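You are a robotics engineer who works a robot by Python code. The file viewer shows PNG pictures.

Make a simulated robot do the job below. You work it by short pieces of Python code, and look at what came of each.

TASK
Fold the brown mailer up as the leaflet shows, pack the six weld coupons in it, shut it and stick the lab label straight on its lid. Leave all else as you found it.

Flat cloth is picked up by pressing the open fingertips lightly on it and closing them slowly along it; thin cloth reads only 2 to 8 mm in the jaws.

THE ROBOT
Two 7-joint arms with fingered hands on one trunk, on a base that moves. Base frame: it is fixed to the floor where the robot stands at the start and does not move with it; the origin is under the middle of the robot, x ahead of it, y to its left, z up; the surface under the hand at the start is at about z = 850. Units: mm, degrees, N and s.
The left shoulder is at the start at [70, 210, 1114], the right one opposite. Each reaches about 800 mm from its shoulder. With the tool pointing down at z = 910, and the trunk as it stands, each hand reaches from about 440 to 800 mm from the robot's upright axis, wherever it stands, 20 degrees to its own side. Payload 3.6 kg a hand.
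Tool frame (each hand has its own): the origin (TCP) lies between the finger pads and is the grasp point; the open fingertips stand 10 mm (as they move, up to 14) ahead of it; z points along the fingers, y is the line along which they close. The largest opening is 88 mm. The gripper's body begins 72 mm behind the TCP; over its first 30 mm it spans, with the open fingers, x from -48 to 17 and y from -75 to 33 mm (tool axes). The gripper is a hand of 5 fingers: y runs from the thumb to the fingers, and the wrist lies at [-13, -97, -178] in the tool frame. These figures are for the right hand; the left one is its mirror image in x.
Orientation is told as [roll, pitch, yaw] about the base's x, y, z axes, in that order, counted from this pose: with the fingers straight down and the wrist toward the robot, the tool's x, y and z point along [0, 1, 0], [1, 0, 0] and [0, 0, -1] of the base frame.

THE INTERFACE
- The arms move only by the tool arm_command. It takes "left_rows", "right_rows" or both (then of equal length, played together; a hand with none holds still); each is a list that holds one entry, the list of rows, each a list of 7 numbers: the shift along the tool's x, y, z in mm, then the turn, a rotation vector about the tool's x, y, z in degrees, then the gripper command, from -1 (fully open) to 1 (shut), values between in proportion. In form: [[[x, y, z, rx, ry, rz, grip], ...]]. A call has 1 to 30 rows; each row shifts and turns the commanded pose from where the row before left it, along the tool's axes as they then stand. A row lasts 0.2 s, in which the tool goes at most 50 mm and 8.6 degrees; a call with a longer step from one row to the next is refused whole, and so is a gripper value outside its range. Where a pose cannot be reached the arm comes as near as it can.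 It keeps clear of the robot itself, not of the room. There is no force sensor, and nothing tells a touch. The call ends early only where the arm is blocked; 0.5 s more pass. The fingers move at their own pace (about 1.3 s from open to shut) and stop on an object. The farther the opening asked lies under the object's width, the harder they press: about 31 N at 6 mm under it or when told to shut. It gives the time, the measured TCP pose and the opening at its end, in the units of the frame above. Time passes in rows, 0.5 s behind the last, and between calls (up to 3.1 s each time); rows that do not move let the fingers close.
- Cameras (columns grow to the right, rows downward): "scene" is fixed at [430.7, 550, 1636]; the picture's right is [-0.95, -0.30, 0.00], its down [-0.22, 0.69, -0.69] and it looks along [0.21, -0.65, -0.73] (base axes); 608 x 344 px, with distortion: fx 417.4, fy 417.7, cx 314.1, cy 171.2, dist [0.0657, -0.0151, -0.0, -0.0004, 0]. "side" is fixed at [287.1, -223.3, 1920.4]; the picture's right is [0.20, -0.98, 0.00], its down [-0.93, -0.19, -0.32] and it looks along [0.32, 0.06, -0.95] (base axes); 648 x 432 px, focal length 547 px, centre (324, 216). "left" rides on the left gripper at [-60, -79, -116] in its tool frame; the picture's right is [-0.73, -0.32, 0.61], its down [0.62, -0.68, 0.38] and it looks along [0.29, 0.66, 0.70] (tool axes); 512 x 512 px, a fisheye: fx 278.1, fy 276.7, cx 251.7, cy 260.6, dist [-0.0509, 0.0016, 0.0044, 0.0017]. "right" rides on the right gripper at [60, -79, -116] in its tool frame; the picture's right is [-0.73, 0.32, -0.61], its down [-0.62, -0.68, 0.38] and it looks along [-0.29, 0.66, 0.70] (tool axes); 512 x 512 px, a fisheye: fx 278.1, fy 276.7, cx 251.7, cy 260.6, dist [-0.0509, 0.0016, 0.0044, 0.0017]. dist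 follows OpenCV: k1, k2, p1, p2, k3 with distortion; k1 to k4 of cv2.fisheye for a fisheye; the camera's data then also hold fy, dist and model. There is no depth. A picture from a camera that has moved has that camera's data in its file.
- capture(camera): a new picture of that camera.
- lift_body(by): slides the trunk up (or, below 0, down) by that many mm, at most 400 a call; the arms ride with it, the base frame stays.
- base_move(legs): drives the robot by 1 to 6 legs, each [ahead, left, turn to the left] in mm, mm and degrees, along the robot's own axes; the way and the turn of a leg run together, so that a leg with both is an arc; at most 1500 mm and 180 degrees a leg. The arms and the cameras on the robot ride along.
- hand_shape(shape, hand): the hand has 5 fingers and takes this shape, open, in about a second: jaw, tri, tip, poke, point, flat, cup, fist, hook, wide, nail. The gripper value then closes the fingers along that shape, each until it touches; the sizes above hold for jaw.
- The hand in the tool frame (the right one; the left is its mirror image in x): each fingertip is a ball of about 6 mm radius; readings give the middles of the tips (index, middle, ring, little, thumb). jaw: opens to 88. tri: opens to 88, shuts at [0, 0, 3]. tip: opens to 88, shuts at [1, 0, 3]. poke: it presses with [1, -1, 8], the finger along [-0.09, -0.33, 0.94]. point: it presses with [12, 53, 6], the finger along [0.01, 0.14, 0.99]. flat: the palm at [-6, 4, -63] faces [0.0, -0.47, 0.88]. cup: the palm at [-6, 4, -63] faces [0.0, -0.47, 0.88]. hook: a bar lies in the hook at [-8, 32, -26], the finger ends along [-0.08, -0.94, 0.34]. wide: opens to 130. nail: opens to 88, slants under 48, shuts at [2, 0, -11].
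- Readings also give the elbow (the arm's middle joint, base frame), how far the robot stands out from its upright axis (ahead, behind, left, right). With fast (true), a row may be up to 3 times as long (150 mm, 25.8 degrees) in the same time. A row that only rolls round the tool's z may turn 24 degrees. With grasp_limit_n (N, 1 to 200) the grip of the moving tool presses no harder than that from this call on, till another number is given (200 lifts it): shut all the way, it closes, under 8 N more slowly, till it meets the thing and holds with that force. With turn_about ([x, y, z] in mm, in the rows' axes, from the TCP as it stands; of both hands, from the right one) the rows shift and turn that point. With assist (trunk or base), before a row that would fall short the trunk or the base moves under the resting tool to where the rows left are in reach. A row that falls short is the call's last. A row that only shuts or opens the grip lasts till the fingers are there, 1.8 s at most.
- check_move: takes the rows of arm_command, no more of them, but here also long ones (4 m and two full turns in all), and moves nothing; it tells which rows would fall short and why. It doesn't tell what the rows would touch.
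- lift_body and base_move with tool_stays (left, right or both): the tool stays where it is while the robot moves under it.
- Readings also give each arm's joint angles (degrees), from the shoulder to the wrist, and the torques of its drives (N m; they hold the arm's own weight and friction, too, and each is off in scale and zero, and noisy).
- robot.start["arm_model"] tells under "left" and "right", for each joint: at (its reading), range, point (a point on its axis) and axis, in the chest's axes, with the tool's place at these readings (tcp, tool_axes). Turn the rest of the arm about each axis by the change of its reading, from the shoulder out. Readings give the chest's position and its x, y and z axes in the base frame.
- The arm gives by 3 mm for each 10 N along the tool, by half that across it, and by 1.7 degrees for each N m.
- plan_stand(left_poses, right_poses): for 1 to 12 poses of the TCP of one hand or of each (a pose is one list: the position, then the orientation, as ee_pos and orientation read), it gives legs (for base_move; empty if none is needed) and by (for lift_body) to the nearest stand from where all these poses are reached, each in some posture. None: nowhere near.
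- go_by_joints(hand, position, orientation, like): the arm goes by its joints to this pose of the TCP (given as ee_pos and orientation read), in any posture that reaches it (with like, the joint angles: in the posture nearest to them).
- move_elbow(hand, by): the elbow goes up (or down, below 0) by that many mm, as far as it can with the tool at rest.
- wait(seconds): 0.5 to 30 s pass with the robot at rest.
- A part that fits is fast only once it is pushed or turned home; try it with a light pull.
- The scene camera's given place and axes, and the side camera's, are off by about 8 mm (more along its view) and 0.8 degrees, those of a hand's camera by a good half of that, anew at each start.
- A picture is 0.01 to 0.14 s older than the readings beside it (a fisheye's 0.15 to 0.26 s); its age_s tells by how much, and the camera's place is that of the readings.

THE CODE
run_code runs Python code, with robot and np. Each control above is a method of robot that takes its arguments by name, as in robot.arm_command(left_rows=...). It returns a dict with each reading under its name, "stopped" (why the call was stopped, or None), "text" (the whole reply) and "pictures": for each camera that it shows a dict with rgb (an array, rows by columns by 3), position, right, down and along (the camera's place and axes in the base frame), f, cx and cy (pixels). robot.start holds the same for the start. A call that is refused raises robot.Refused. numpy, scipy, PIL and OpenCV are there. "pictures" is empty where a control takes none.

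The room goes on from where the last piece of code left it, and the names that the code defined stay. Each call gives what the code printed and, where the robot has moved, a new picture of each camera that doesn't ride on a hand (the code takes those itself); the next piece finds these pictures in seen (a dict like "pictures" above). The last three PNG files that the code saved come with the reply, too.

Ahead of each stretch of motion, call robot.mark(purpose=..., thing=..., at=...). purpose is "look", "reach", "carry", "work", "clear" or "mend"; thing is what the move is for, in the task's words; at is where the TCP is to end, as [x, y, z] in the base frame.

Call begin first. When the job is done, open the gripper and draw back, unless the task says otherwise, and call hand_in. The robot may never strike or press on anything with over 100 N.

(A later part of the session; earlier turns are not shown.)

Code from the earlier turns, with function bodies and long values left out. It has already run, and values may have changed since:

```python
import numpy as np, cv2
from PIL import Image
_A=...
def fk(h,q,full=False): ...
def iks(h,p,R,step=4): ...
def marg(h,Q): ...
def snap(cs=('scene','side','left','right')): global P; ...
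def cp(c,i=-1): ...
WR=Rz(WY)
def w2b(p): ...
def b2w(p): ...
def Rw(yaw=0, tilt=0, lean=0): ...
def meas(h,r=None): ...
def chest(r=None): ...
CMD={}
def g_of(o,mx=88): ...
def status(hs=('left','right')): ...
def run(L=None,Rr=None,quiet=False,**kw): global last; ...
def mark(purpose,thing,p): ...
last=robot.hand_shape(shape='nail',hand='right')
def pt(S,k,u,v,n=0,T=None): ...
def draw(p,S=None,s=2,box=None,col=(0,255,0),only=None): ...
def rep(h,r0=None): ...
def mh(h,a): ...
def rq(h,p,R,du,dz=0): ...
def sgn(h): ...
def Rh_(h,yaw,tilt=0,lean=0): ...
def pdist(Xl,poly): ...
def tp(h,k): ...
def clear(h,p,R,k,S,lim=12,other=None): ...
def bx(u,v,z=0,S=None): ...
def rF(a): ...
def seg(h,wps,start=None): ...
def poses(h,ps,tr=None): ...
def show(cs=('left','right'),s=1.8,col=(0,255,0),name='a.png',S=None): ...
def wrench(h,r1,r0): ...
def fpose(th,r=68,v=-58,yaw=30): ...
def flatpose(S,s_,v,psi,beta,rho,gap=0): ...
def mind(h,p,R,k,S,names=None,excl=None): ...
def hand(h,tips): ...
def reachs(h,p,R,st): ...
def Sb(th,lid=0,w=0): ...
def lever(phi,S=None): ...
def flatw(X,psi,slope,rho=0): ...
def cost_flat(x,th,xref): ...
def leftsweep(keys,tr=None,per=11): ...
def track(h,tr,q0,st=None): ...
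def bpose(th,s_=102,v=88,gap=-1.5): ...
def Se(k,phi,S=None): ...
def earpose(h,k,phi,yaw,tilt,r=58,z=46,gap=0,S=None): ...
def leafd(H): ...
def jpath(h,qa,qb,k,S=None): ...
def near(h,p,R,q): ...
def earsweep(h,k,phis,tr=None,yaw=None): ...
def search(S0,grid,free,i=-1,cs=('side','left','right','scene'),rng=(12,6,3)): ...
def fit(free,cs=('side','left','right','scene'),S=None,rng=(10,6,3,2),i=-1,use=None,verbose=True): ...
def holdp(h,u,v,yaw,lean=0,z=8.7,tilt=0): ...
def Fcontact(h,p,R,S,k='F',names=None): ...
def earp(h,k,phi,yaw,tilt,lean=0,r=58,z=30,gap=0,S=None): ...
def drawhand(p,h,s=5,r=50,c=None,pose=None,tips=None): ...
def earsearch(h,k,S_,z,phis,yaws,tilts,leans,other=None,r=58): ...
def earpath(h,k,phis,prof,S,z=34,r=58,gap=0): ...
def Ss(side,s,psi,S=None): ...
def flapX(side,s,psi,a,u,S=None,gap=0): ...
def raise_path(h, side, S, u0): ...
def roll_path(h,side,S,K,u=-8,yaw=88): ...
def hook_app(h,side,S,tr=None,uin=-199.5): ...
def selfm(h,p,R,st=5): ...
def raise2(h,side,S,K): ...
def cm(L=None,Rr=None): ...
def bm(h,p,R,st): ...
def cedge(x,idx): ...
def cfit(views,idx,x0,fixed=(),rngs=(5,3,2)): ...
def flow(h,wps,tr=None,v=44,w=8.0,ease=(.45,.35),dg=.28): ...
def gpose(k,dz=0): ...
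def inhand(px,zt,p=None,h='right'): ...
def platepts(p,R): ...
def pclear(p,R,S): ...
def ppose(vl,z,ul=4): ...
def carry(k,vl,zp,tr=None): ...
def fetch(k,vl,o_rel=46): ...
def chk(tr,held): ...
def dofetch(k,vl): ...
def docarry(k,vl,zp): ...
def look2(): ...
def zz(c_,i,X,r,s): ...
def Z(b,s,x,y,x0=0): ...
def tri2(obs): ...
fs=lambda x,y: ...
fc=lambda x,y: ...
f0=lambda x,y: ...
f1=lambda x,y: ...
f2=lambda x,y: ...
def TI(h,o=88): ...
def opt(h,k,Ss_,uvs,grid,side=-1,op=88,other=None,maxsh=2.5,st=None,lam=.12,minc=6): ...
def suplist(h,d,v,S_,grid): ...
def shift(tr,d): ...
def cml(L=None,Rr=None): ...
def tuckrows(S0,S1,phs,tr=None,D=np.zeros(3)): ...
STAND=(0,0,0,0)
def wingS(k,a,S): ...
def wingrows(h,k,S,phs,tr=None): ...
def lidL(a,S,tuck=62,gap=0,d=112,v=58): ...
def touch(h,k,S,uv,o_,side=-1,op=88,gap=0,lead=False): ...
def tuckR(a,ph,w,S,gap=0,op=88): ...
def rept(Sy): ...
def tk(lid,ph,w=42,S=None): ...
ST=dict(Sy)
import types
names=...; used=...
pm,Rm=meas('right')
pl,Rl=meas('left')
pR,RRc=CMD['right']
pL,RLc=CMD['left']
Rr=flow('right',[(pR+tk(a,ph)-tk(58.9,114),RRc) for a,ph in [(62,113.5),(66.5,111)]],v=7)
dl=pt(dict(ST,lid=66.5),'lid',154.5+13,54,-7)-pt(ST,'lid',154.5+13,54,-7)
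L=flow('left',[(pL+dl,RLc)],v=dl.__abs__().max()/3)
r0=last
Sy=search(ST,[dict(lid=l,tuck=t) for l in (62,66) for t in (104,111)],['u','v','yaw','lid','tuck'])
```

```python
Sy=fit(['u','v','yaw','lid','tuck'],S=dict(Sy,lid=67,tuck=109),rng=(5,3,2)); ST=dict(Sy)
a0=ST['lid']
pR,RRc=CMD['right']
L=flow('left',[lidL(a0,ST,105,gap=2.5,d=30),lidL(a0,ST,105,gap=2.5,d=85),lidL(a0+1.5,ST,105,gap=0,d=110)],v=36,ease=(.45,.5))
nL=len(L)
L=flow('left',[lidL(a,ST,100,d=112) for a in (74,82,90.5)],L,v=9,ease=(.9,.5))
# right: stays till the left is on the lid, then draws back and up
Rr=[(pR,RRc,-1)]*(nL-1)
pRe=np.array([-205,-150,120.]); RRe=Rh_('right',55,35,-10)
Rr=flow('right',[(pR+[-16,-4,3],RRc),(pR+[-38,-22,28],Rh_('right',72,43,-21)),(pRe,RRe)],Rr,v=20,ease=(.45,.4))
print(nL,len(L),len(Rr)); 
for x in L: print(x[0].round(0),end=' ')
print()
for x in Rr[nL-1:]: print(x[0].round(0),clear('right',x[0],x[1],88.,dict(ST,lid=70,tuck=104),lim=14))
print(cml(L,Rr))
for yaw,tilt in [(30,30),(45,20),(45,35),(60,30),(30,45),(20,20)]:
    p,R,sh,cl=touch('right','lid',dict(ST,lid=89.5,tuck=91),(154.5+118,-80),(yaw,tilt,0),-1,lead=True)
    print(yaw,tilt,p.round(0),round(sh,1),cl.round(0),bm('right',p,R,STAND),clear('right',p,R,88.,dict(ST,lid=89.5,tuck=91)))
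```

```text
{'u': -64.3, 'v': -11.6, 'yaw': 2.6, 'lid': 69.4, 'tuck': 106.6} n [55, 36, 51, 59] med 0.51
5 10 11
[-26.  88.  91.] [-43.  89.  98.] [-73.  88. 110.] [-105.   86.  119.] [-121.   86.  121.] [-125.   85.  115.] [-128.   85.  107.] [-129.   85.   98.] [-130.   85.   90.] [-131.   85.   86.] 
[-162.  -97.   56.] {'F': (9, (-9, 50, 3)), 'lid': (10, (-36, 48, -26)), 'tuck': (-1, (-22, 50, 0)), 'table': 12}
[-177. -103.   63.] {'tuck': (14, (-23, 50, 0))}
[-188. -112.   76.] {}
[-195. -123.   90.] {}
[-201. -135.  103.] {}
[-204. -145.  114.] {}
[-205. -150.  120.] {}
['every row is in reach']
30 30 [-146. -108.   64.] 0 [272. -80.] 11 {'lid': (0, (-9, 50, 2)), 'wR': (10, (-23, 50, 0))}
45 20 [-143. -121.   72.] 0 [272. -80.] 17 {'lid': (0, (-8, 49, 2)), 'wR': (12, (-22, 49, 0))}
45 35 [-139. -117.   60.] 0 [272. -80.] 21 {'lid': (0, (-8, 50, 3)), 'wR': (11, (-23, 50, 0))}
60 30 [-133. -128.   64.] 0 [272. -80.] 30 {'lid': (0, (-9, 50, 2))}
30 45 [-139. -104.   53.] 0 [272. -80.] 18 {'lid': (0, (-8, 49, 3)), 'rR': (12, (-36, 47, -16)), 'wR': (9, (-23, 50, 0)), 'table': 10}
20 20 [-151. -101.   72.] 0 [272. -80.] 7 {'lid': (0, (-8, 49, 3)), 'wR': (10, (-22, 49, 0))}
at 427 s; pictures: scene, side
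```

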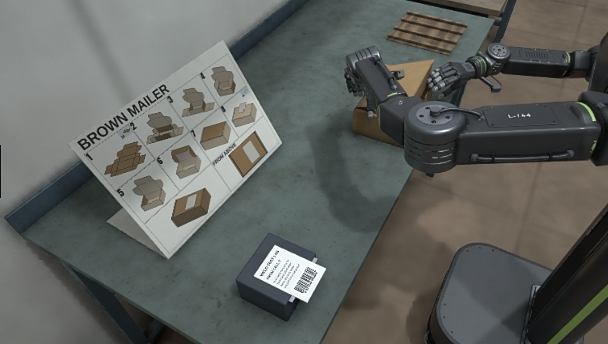

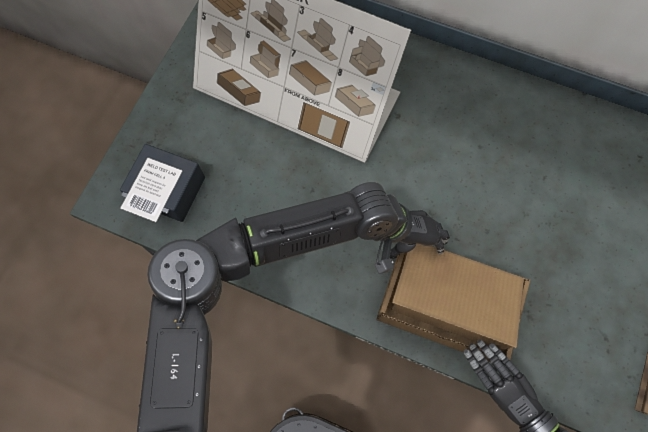

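```python
Rr=[(pR,RRc,-1)]*(nL-1)
Rr=flow('right',[(pR+[-16,-4,3],RRc),(pR+[-34,-22,26],Rh_('right',72,42,-19)),(np.array([-186,-142,108.]),Rh_('right',62,34,-6))],Rr,v=20,ease=(.45,.4))
print([clear('right',x[0],x[1],88.,dict(ST,lid=72,tuck=104),lim=12) for x in Rr[nL-1:]],cml(L,Rr))
mark('work','mailer lid: press shut',L[-1][0])
r0=last
run(L,Rr); rep('left',r0)
snap(); Sy=search(ST,[dict(lid=l,tuck=91) for l in (86,89)],['u','v','yaw','lid'],rng=(6,3,2)); show(S=Sy,col=None)
Image.fromarray(np.hstack([draw(cp('side'),Sy,s=5,box=(350,220,560,380),col=None),draw(cp('scene'),Sy,s=5,box=(330,20,490,180),col=None)])).save('b.png')
```

```text
[{'F': (10, (-9, 50, 3)), 'lid': (6, (-36, 48, -21)), 'tuck': (-1, (-23, 50, 0))}, {}, {}, {}, {}, {}] ['every row is in reach']
left p [-129.3   84.5   86.6] err [ 1.4 -0.9  0.7] rot err [ 0.1 -0.   0.1] open 85.5 q [84, 45, -99, 119, 58, -46, 35]
right p [-188.3 -141.4  109.6] err [-2.3  0.6  1.6] rot err [ 0.2 -0.   0.3] open 79.8 q [-11, 71, -11, 129, 110, -21, -57]
left tips [[-107.3, 50.4, 83.4], [-161.5, 122.9, 84.4]] F [ 3.6 -7.4  1.4]
{'u': -65.0, 'v': -11.7, 'yaw': 2.4, 'lid': 85.1} n [88, 72, 49, 54] med 0.39
at 431 s; pictures: scene, side, a.png, b.png
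```

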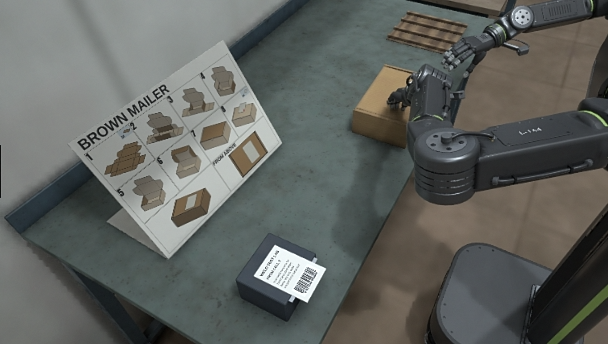

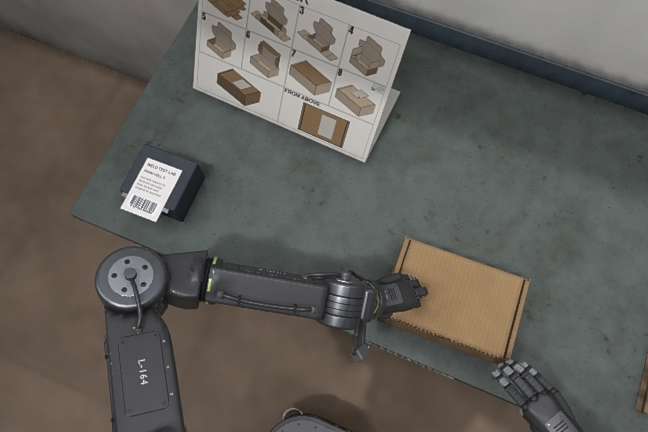

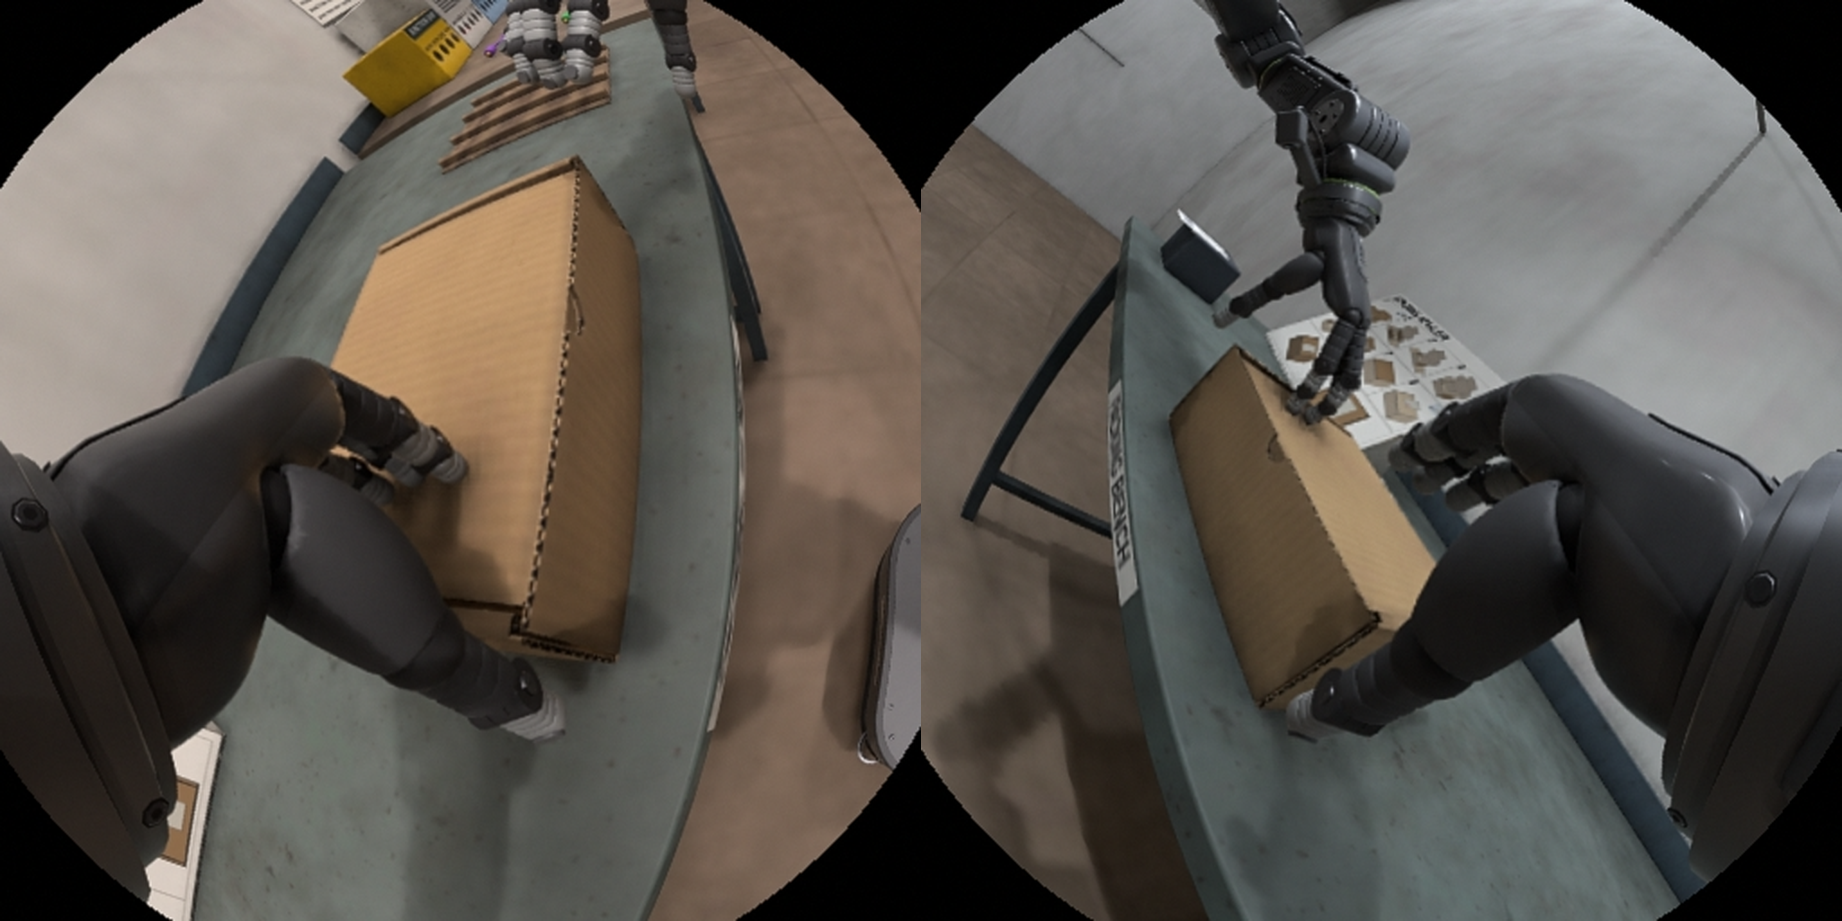

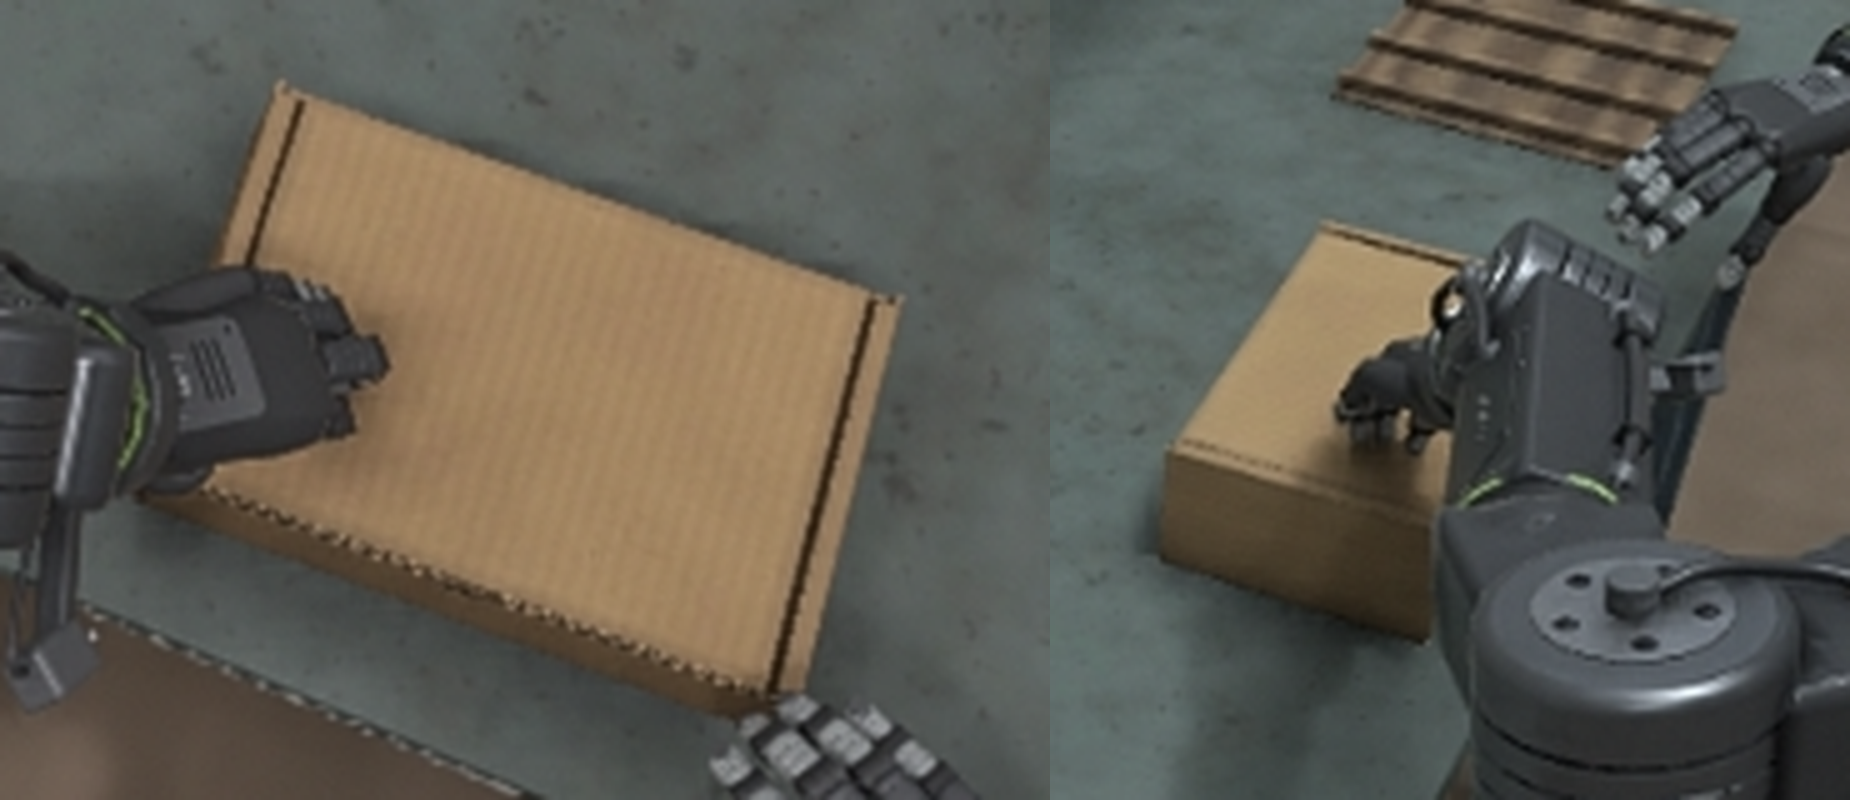

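```python
ST=dict(Sy,lid=90.5,tuck=91,wL=90,wR=89)
def avg(c,n=8):
    ims=[robot.capture(camera=c)['pictures'][c] for _ in range(n)]
    p=dict(ims[-1]); p['rgb']=np.mean([i['rgb'].astype(float) for i in ims],0).round().astype(np.uint8); return p
ps=avg('side'); pc=avg('scene')
a=draw(ps,ST,s=8,box=(200,60,400,165),col=None)
b=draw(pc,ST,s=7,box=(150,90,290,240),col=None)
Image.fromarray(a).save('a.png'); Image.fromarray(b).save('b.png')
c1=draw(ps,ST,s=8,box=(110,135,215,235),col=None); c2=draw(pc,ST,s=8,box=(228,226,338,326),col=None)
Image.fromarray(np.hstack([c1,c2])).save('c.png')
```

```text
at 434 s; pictures: a.png, b.png, c.png
```

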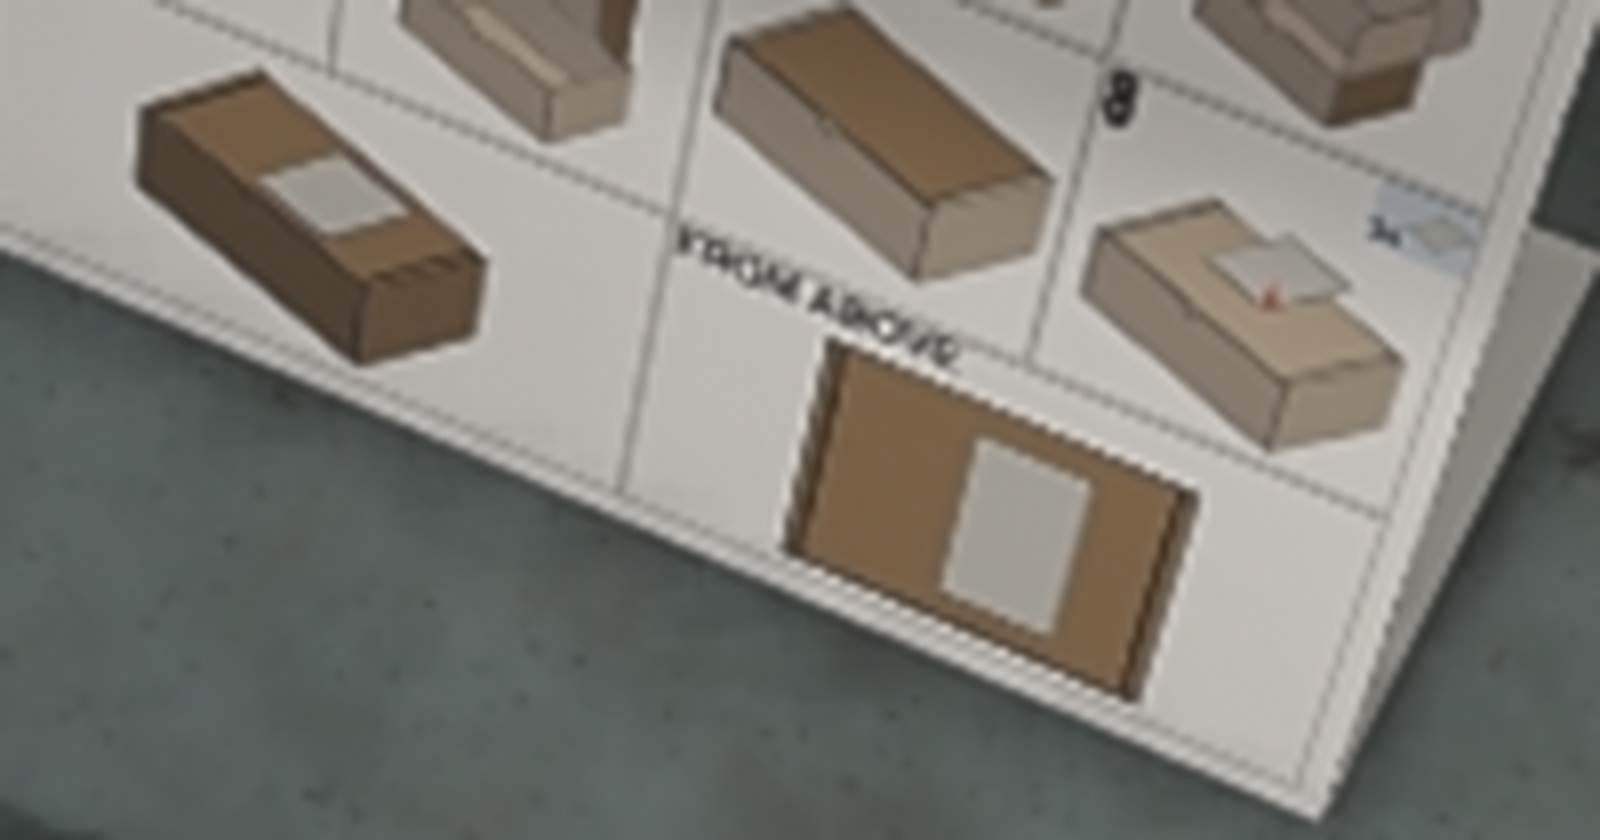

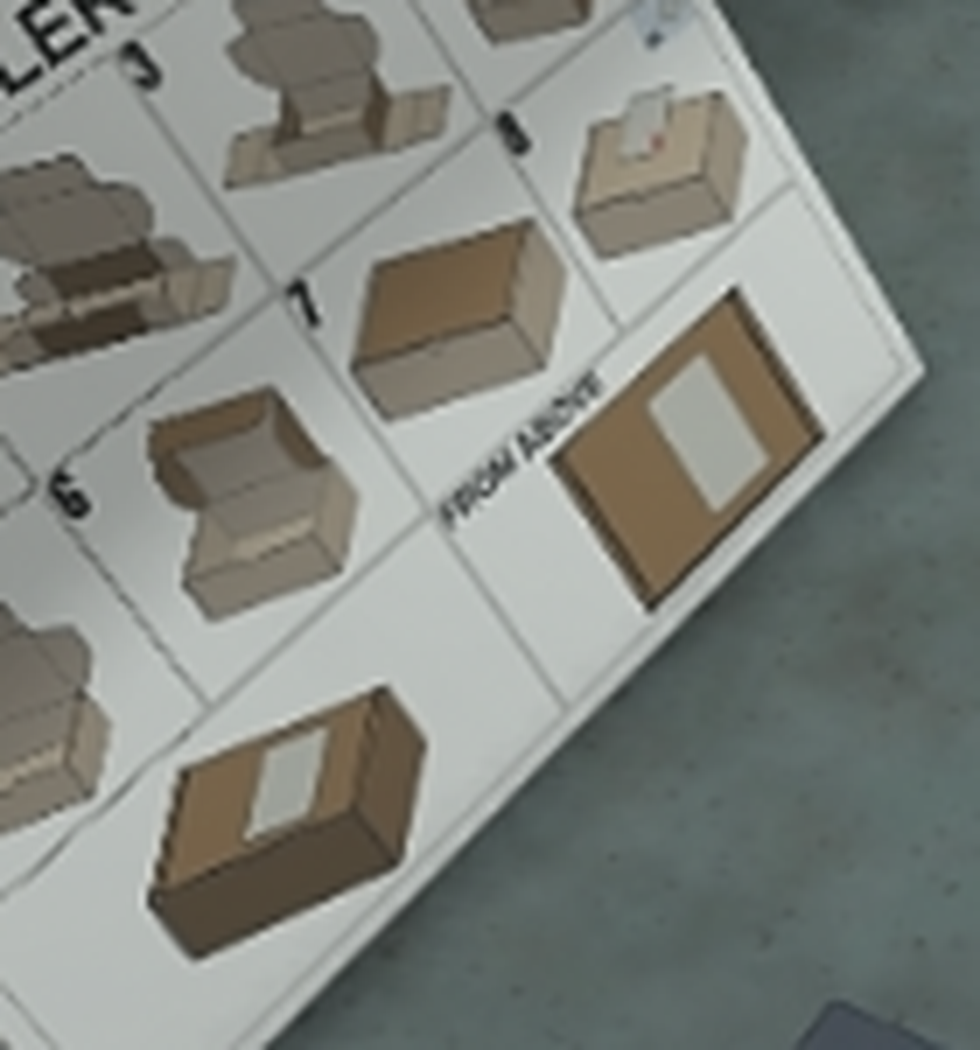

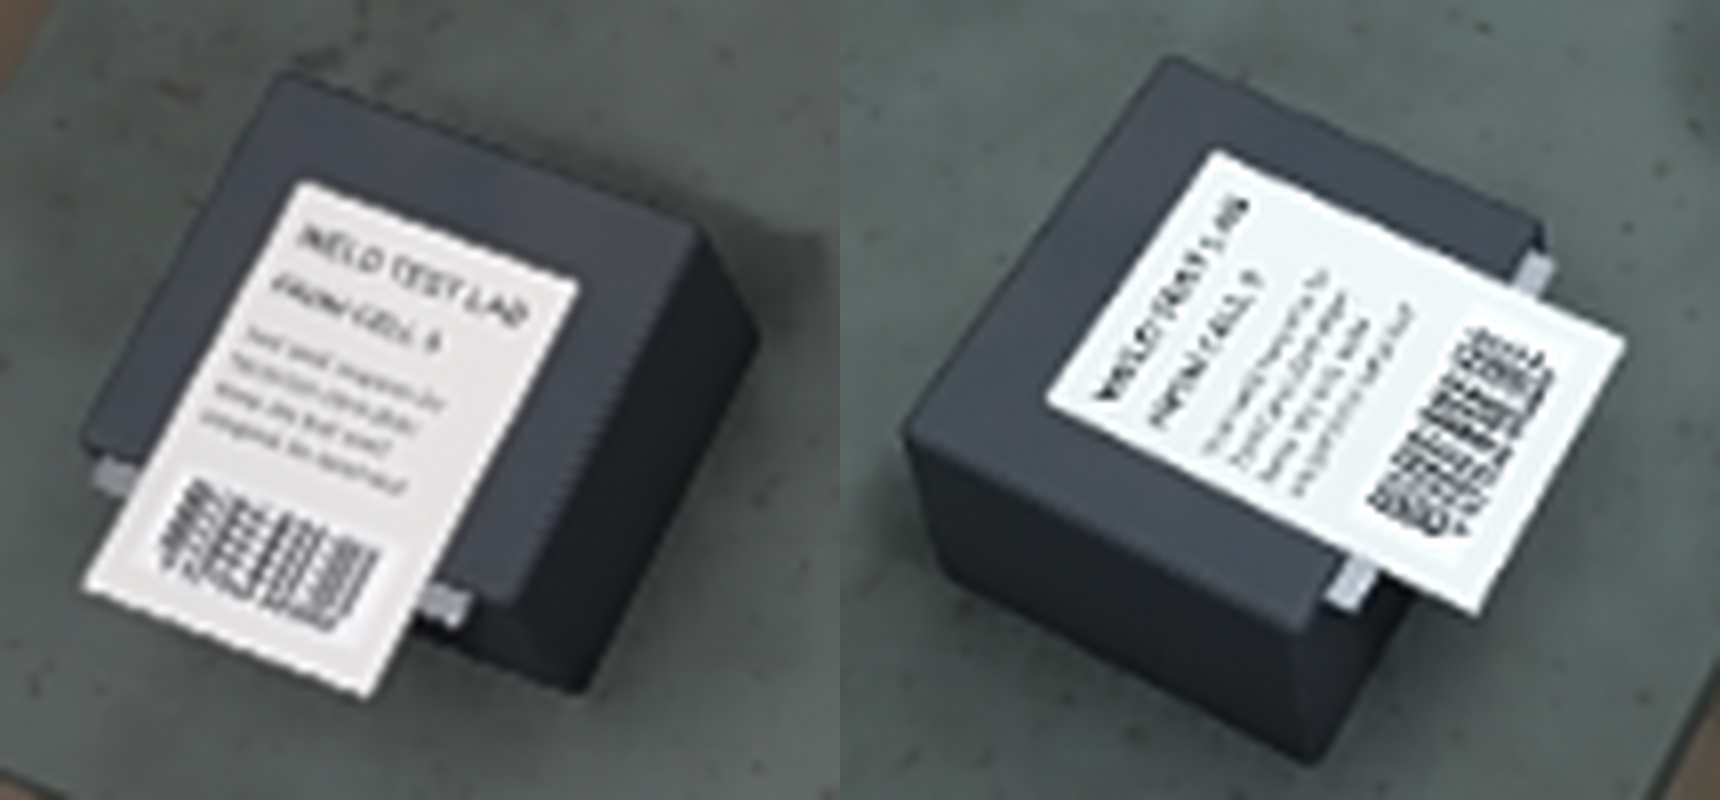

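```python
for bxq,lb in [([(832,338),(1198,493),(1135,700),(782,550)],[(980,435),(1092,483),(1050,637),(940,589)]),([(548,458),(735,287),(826,435),(650,612)],[(648,404),(703,353),(769,461),(716,513)])]:
    Hm=cv2.getPerspectiveTransform(np.float32(bxq),np.float32([(78,120),(78,-120),(-78,-120),(-78,120)]))
    q=cv2.perspectiveTransform(np.float32([lb]),Hm)[0]; print(q.round(0).tolist(),q.mean(0).round(1))
for o in (0,14,24,40): print(o,tp('left',float(o)).round(1).tolist())
Sl=dict(ST,lid=89.5)
for tilt in (55,60,65,70,75):
    for z in (94,98,102,106):
        R=Rw(2.4,tilt,0); p=bx(-45,-19,z,Sl)
        print(tilt,z,bm('left',p,R,STAND),clear('left',p,R,0.,Sl,lim=12))
```

```text
[[56.0, 17.0], [55.0, -56.0], [-59.0, -58.0], [-59.0, 17.0]] [ -1.7 -19.9]
[[54.0, 15.0], [54.0, -57.0], [-58.0, -56.0], [-57.0, 17.0]] [ -1.6 -20.2]
0 [[-5.0, 6.0, 3.0], [9.0, 6.0, 3.0], [23.0, 6.0, 0.0], [36.0, 8.0, -10.0], [-0.0, -7.0, 3.0]]
14 [[-5.0, 12.8, 2.8], [9.0, 13.0, 3.0], [23.0, 13.0, 0.0], [36.0, 14.4, -11.0], [-0.0, -13.8, 2.7]]
24 [[-5.0, 17.7, 2.7], [9.0, 18.0, 3.0], [23.0, 18.0, 0.0], [36.0, 18.9, -11.6], [-0.0, -18.7, 2.5]]
40 [[-5.0, 25.5, 2.5], [9.0, 26.0, 3.0], [23.0, 26.0, 0.0], [36.0, 26.2, -12.7], [-0.0, -26.5, 2.1]]
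55 94 19 {'F': (9, (0, -11, -18)), 'lid': (-1, (0, -7, 3)), 'tuck': (9, (0, -11, -18))}
55 98 19 {'lid': (3, (0, -7, 3))}
55 102 19 {'lid': (7, (0, -7, 3))}
55 106 18 {'lid': (11, (0, -7, 3))}
60 94 21 {'F': (7, (0, -12, -24)), 'lid': (-1, (0, -6, 2)), 'tuck': (8, (0, -12, -24))}
60 98 21 {'F': (11, (0, -12, -24)), 'lid': (3, (0, -6, 2)), 'tuck': (11, (0, -11, -18))}
60 102 21 {'lid': (7, (0, -6, 2))}
60 106 21 {'lid': (11, (0, -6, 2))}
65 94 22 {'F': (5, (0, -12, -24)), 'lid': (-1, (0, -7, 3)), 'tuck': (5, (0, -12, -24))}
65 98 22 {'F': (9, (0, -12, -24)), 'lid': (3, (0, -7, 3)), 'tuck': (9, (0, -12, -24))}
65 102 22 {'lid': (7, (0, -7, 3))}
65 106 22 {'lid': (11, (0, -7, 3))}
70 94 22 {'F': (3, (0, -12, -24)), 'lid': (-1, (0, -6, 2)), 'tuck': (3, (0, -12, -24))}
70 98 22 {'F': (6, (0, -12, -24)), 'lid': (3, (0, -6, 2)), 'tuck': (7, (0, -12, -24))}
70 102 22 {'F': (10, (0, -12, -24)), 'lid': (7, (0, -6, 2)), 'tuck': (11, (0, -12, -24))}
70 106 22 {'lid': (11, (0, -6, 2))}
75 94 22 {'F': (0, (0, -14, -30)), 'lid': (-1, (0, -7, 3)), 'tuck': (1, (0, -14, -30))}
75 98 22 {'F': (4, (0, -14, -30)), 'lid': (3, (0, -7, 3)), 'tuck': (4, (0, -14, -30))}
75 102 22 {'F': (8, (0, -14, -30)), 'lid': (7, (0, -7, 3)), 'tuck': (8, (0, -14, -30))}
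75 106 22 {'F': (12, (0, -14, -30)), 'lid': (11, (0, -7, 3))}
at 434 s; pictures: none, as the robot has not moved
```

```python
pL,RLc=CMD['left']
RG=Rw(1.3,76,0); pPre=np.array([-180,600,84.])
wp=[(pL+[-3,3,22],RLc,-1),(np.array([-160,190,140.]),Rh_('left',22,10,0),-.8),(np.array([-185,340,140.]),Rh_('left',0,30,0),-.4),(np.array([-200,520,112.]),Rw(1.3,62,0),0),(np.array([-196,592,90.]),Rw(1.3,74,0),g_of(36)),(pPre,RG,g_of(36))]
L=flow('left',wp,v=46,w=8.2,ease=(.35,.35))
print(len(L)); 
for x,t in zip(L,track('left',L,last['left_joint angles'])): print(x[0].round(0),t,clear('left',x[0],x[1],88*(1-x[2])/2,ST,lim=15))
print(cml(L))
```

```text
16
[-132.   87.  102.] ([85, 46, -98, 120, 61, -47, 34], 24, 2) {}
[-140.  104.  123.] ([88, 51, -98, 125, 60, -49, 38], 19, 4) {}
[-147.  130.  132.] ([83, 57, -92, 131, 53, -54, 46], 13, 7) {}
[-153.  156.  138.] ([77, 62, -86, 135, 47, -59, 53], 8, 6) {}
[-159.  186.  140.] ([73, 68, -83, 140, 41, -61, 60], 4, 6) {}
[-166.  221.  140.] None {}
[-173.  257.  140.] None {}
[-179.  297.  140.] None {}
[-185.  342.  140.] None {}
[-191.  388.  137.] ([114, 119, -140, 142, -13, -30, 79], 2, 57) {}
[-195.  432.  130.] ([121, 132, -143, 133, -26, -14, 84], 4, 16) {}
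[-199.  476.  122.] ([132, 145, -143, 123, -26, 5, 75], 2, 18) {}
[-200.  521.  112.] ([138, 147, -143, 110, -3, 20, 51], 0, 24) {}
[-199.  565.  100.] ([142, 143, -146, 95, 9, 35, 41], 1, 14) {}
[-194.  594.   89.] ([152, 145, -146, 82, 1, 46, 46], 1, 12) {}
[-180.  600.   84.] ([159, 146, -146, 77, -5, 48, 49], 0, 6) {}
['left hand would fall short: row 7, 8, 14, 15, 16 (row 7: joint 4 at its end (1 is at the shoulder); short by 36.0 mm and 8.0 degrees; another posture of the arm reaches the last pose; with assist the robot looks for a place from which the rows are in reach)']
at 436 s; pictures: scene, side
```

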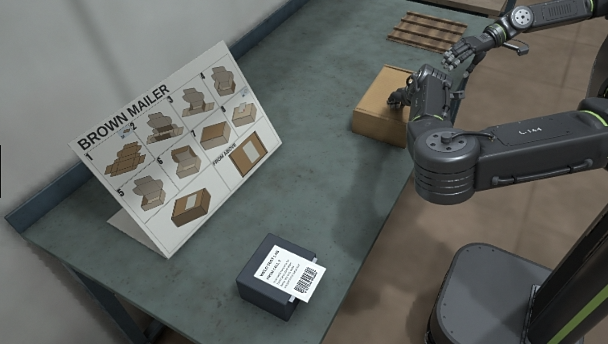

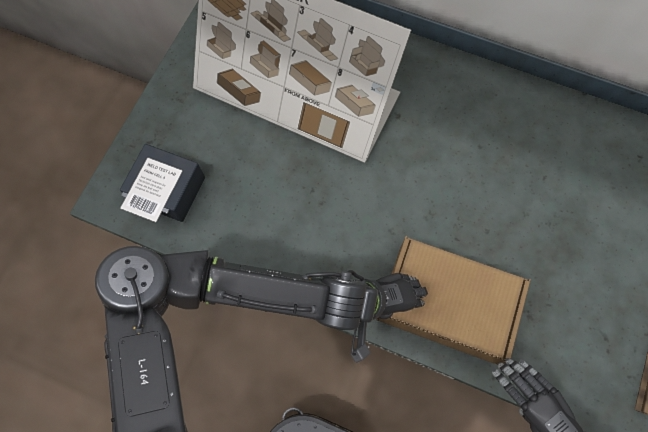

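```python
c_h,A_h=chest(); print(_A['left'][5] if True else 0)
def sols(h,p,R,k=8):
    Q=iks(h,A_h.T@(w2b(p)-c_h),A_h.T@WR@R,6); m=marg(h,Q); o=np.argsort(-m); Q=Q[m>0]; m=m[m>0]
    return [(q.round(0).astype(int).tolist(),int(mm)) for q,mm in list(zip(Q,m))[::max(1,len(Q)//k)]]
for p,R in [(pPre,RG),(np.array([-141,600,76.]),RG),(bx(-45,-19,100),Rw(2.4,68,0)),(np.array([-80,300,140.]),Rw(2,72,0)),(np.array([-80,200,130.]),Rw(0,10,0))]:
    print(p.round(0)); 
    for s_ in sols('left',p,R): print('   ',s_)
print(last['left_elbow'], b2w(last['left_elbow']))
```

```text
[[ -66.  170.]
 [ -23.  147.]
 [-147.  147.]
 [   2.  144.]
 [-164.  164.]
 [ -81.   81.]
 [-172.  172.]]
[-180.  600.   84.]
    ([159, 146, -146, 77, -5, 48, 49], 0)
    ([-30, 77, -20, 77, -104, -76, -172], 0)
    ([-35, 71, -8, 77, -111, -70, -170], 1)
    ([-36, 63, 4, 77, -124, -62, -166], 6)
    ([-32, 51, 16, 77, -144, -54, -156], 16)
    ([-26, 40, 28, 77, 10, 48, 40], 32)
    ([-12, 24, 46, 77, 149, -52, -115], 15)
    ([-2, 17, 58, 77, 128, -60, -104], 20)
    ([8, 12, 70, 77, 111, -71, -98], 10)
    ([162, 99, 142, 77, 83, 81, 7], 0)
[-141.  600.   76.]
    ([23, 79, -80, 70, -92, -81, -172], 0)
    ([9, 78, -62, 70, -97, -78, -172], 0)
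    ([-4, 75, -44, 70, -102, -74, -171], 1)
    ([-15, 71, -26, 70, -111, -68, -169], 2)
    ([-21, 63, -8, 70, -124, -61, -165], 7)
    ([-20, 51, 10, 70, -149, -52, -154], 15)
    ([-10, 32, 34, 70, 163, -49, -126], 0)
    ([1, 20, 52, 70, 131, -58, -109], 23)
    ([15, 13, 70, 70, 106, -71, -101], 9)
[-109.  -32.  100.]
    ([24, 7, -74, 98, -79, -77, 86], 4)
    ([18, 5, -68, 98, -84, -71, 85], 10)
    ([13, 3, -62, 98, -89, -64, 85], 16)
    ([7, -1, -56, 98, -95, -58, 85], 22)
    ([2, -5, -50, 98, -101, -51, 86], 18)
    ([-4, -10, -44, 98, -109, -43, 89], 13)
    ([-9, -15, -38, 98, -120, -36, 94], 7)
    ([-14, -22, -32, 98, -136, -29, 104], 0)
[-80. 300. 140.]
    ([57, 68, -104, 119, -66, -80, 127], 1)
    ([47, 68, -92, 119, 113, 76, -55], 5)
    ([32, 67, -74, 119, -70, -70, 123], 10)
    ([22, 66, -62, 119, 108, 66, -59], 14)
    ([7, 61, -44, 119, -75, -58, 118], 23)
    ([-1, 55, -32, 119, 102, 50, -64], 24)
    ([-11, 39, -14, 119, -85, -33, 112], 24)
    ([-14, 23, -2, 119, 87, 16, -69], 24)
    ([-10, -5, 16, 119, 94, -15, -91], 17)
    ([-4, -21, 28, 119, -95, 32, 88], 2)
[-80. 200. 130.]
    ([126, 37, -146, 126, 36, -51, 114], 1)
    ([117, 45, -134, 126, 37, -58, 103], 13)
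    ([107, 50, -122, 126, 37, -63, 95], 18)
    ([97, 54, -110, 126, 36, -67, 88], 13)
    ([87, 55, -98, 126, 35, -71, 83], 9)
    ([76, 55, -86, 126, 34, -75, 77], 6)
    ([66, 54, -74, 126, 32, -78, 72], 2)
    ([-54, 143, 34, 126, 36, -51, 114], 4)
    ([-63, 135, 46, 126, 37, -58, 103], 3)
[378.7, 68.0, 1166.9] [-288.55035319  444.23992739  316.5       ]
at 436 s; pictures: none, as the robot has not moved
```

```python
def fkw(h,q):
    pp,RR=fk(h,np.array(q,float))[:2]; c,A=chest(); return b2w(c+A@pp),WR.T@A@RR
def eul(R):
    z=R[:,2]; y=R[:,1]; return (np.round(z,2).tolist(),np.round(y,2).tolist())
qa=np.array([86,48,-98,120,61,-47,34.]); qb=np.array([-26,40,28,77,10,48,40.])
for t in np.linspace(0,1,11):
    p,R=fkw('left',qa+(qb-qa)*t); print(round(t,1),p.round(0),eul(R),clear('left',p,R,60.,ST,lim=25))
```

```text
0.0 [-126.   98.  108.] ([0.03, -0.03, -1.0], [0.67, -0.75, 0.04]) {'lid': (22, (8, 35, 3))}
0.1 [-91.  63. 135.] ([0.13, -0.28, -0.95], [0.67, -0.69, 0.29]) {}
0.2 [-54.  54. 165.] ([0.23, -0.48, -0.84], [0.66, -0.55, 0.5]) {}
0.3 [-17.  74. 188.] ([0.36, -0.61, -0.7], [0.65, -0.37, 0.66]) {}
0.4 [ 14. 121. 199.] ([0.5, -0.66, -0.55], [0.61, -0.18, 0.77]) {}
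0.5 [ 33. 189. 195.] ([0.65, -0.63, -0.43], [0.55, -0.01, 0.84]) {}
0.6 [ 34. 273. 177.] ([0.77, -0.54, -0.33], [0.46, 0.12, 0.88]) {}
0.7 [ 12. 362. 150.] ([0.87, -0.41, -0.27], [0.37, 0.19, 0.91]) {}
0.8 [-33. 451. 121.] ([0.94, -0.26, -0.24], [0.29, 0.18, 0.94]) {}
0.9 [-99. 532.  97.] ([0.97, -0.11, -0.24], [0.25, 0.12, 0.96]) {}
1.0 [-180.  601.   85.] ([0.97, 0.02, -0.25], [0.25, 0.01, 0.97]) {}
at 436 s; pictures: none, as the robot has not moved
```

```python
Rt=lambda t: fkw('left',qa+(qb-qa)*t)[1]
cands={}
cands['A']=[(pL+[-1,2,22],RLc,-1),(np.array([-80,110,165.]),Rt(.2),-.8),(np.array([-45,230,180.]),Rt(.5),-.4),(np.array([-110,400,150.]),Rt(.75),0),(np.array([-185,540,108.]),Rt(.92),g_of(36)),(np.array([-194,592,88.]),RG,g_of(36)),(pPre,RG,g_of(36))]
cands['B']=[(pL+[-1,2,22],RLc,-1),(np.array([-70,90,165.]),Rt(.2),-.8),(np.array([-10,200,185.]),Rt(.5),-.4),(np.array([-70,380,150.]),Rt(.75),0),(np.array([-180,520,108.]),Rt(.92),g_of(36)),(np.array([-194,592,88.]),RG,g_of(36)),(pPre,RG,g_of(36))]
cands['C']=[(pL+[-1,2,22],RLc,-1),(np.array([-100,140,150.]),Rt(.22),-.8),(np.array([-85,260,155.]),Rt(.52),-.4),(np.array([-130,410,135.]),Rt(.77),0),(np.array([-188,540,103.]),Rt(.93),g_of(36)),(np.array([-194,592,88.]),RG,g_of(36)),(pPre,RG,g_of(36))]
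for k,wp in cands.items():
    L=flow('left',wp,v=46,w=8.2,ease=(.35,.35)); cands[k]=L
    print(k,len(L),cml(L))
for x,t in zip(cands['A'],track('left',cands['A'],last['left_joint angles'])): print(x[0].round(0),t)
```

```text
A 21 ['every row is in reach']
B 22 ['every row is in reach']
C 20 ['every row is in reach']
[-131.   87.  101.] ([85, 46, -98, 120, 61, -47, 34], 24, 2)
[-126.   92.  129.] ([86, 49, -95, 121, 64, -47, 32], 23, 3)
[-112.   96.  145.] ([81, 53, -89, 121, 62, -41, 31], 23, 6)
[-99. 100. 154.] ([75, 56, -83, 120, 61, -35, 30], 23, 6)
[-87. 105. 161.] ([67, 58, -77, 119, 59, -28, 30], 25, 7)
[-76. 115. 167.] ([60, 59, -71, 117, 59, -20, 28], 26, 7)
[-67. 130. 171.] ([52, 61, -65, 116, 54, -12, 32], 27, 7)
[-59. 151. 175.] ([39, 61, -53, 115, 47, -7, 35], 28, 12)
[-52. 176. 178.] ([25, 58, -38, 114, 52, -3, 27], 29, 15)
[-46. 208. 180.] ([15, 56, -29, 113, 66, 3, 11], 30, 15)
[-47. 249. 179.] ([8, 57, -23, 112, 66, 11, 9], 31, 8)
[-60. 292. 173.] ([-2, 60, -17, 112, 68, 20, 5], 31, 9)
[-78. 332. 165.] ([-12, 62, -11, 112, 69, 28, 3], 32, 9)
[-97. 372. 156.] ([-22, 63, -5, 111, 69, 36, 4], 33, 9)
[-115.  411.  147.] ([-30, 63, 1, 108, 68, 42, 5], 35, 8)
[-138.  449.  137.] ([-38, 63, 7, 106, 66, 47, 8], 27, 8)
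[-161.  485.  126.] ([-44, 59, 13, 102, 59, 49, 12], 22, 6)
[-180.  524.  114.] ([-45, 57, 16, 96, 54, 52, 15], 20, 5)
[-190.  565.   99.] ([-46, 60, 13, 88, 56, 59, 13], 20, 8)
[-194.  593.   87.] ([-41, 60, 10, 80, 54, 61, 14], 19, 7)
[-180.  600.   84.] ([-35, 60, 7, 77, 52, 60, 16], 20, 5)
at 438 s; pictures: scene, side
```

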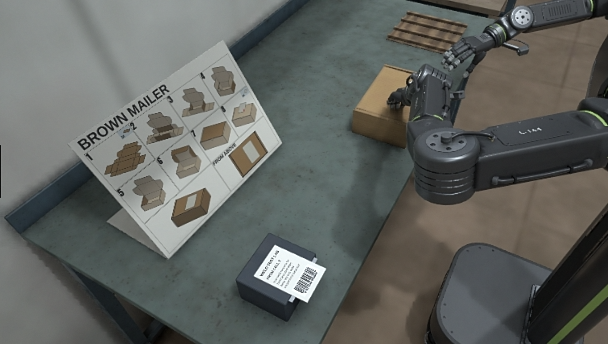

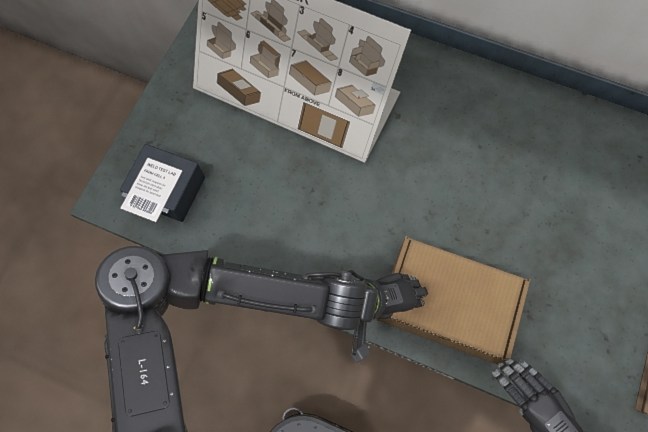

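```python
L=cands['C']
print([c for c in (clear('left',x[0],x[1],88*(1-x[2])/2,ST,lim=15) for x in L) if c])
mark('reach','lab label',pPre)
run(L)
snap()
Sy=search(ST,[dict(lid=l) for l in (86,89.5)],['u','v','yaw','lid'],rng=(6,3,2),cs=('side','right','scene'))
show(S=Sy,col=None)
Image.fromarray(np.hstack([draw(cp('side'),Sy,s=5,box=(350,220,560,380),col=None),draw(cp('scene'),Sy,s=5,box=(330,20,490,180),col=None)])).save('b.png')
```

```text
[]
left p [-178.8  600.3   86.1] err [1.2 0.3 2.1] rot err [ 0.2 -0.1 -0.1] open 35.7 q [-28, 43, 25, 77, 18, 49, 35]
right p [-188.  -141.3  108.9] err [-2.   0.7  0.9] rot err [ 0.2 -0.1  0.2] open 79.8 q [-11, 71, -11, 129, 110, -22, -57]
{'u': -65.4, 'v': -12.6, 'yaw': 2.8, 'lid': 85.7} n [105, 47, 139] med 0.41
at 444 s; pictures: scene, side, a.png, b.png
```

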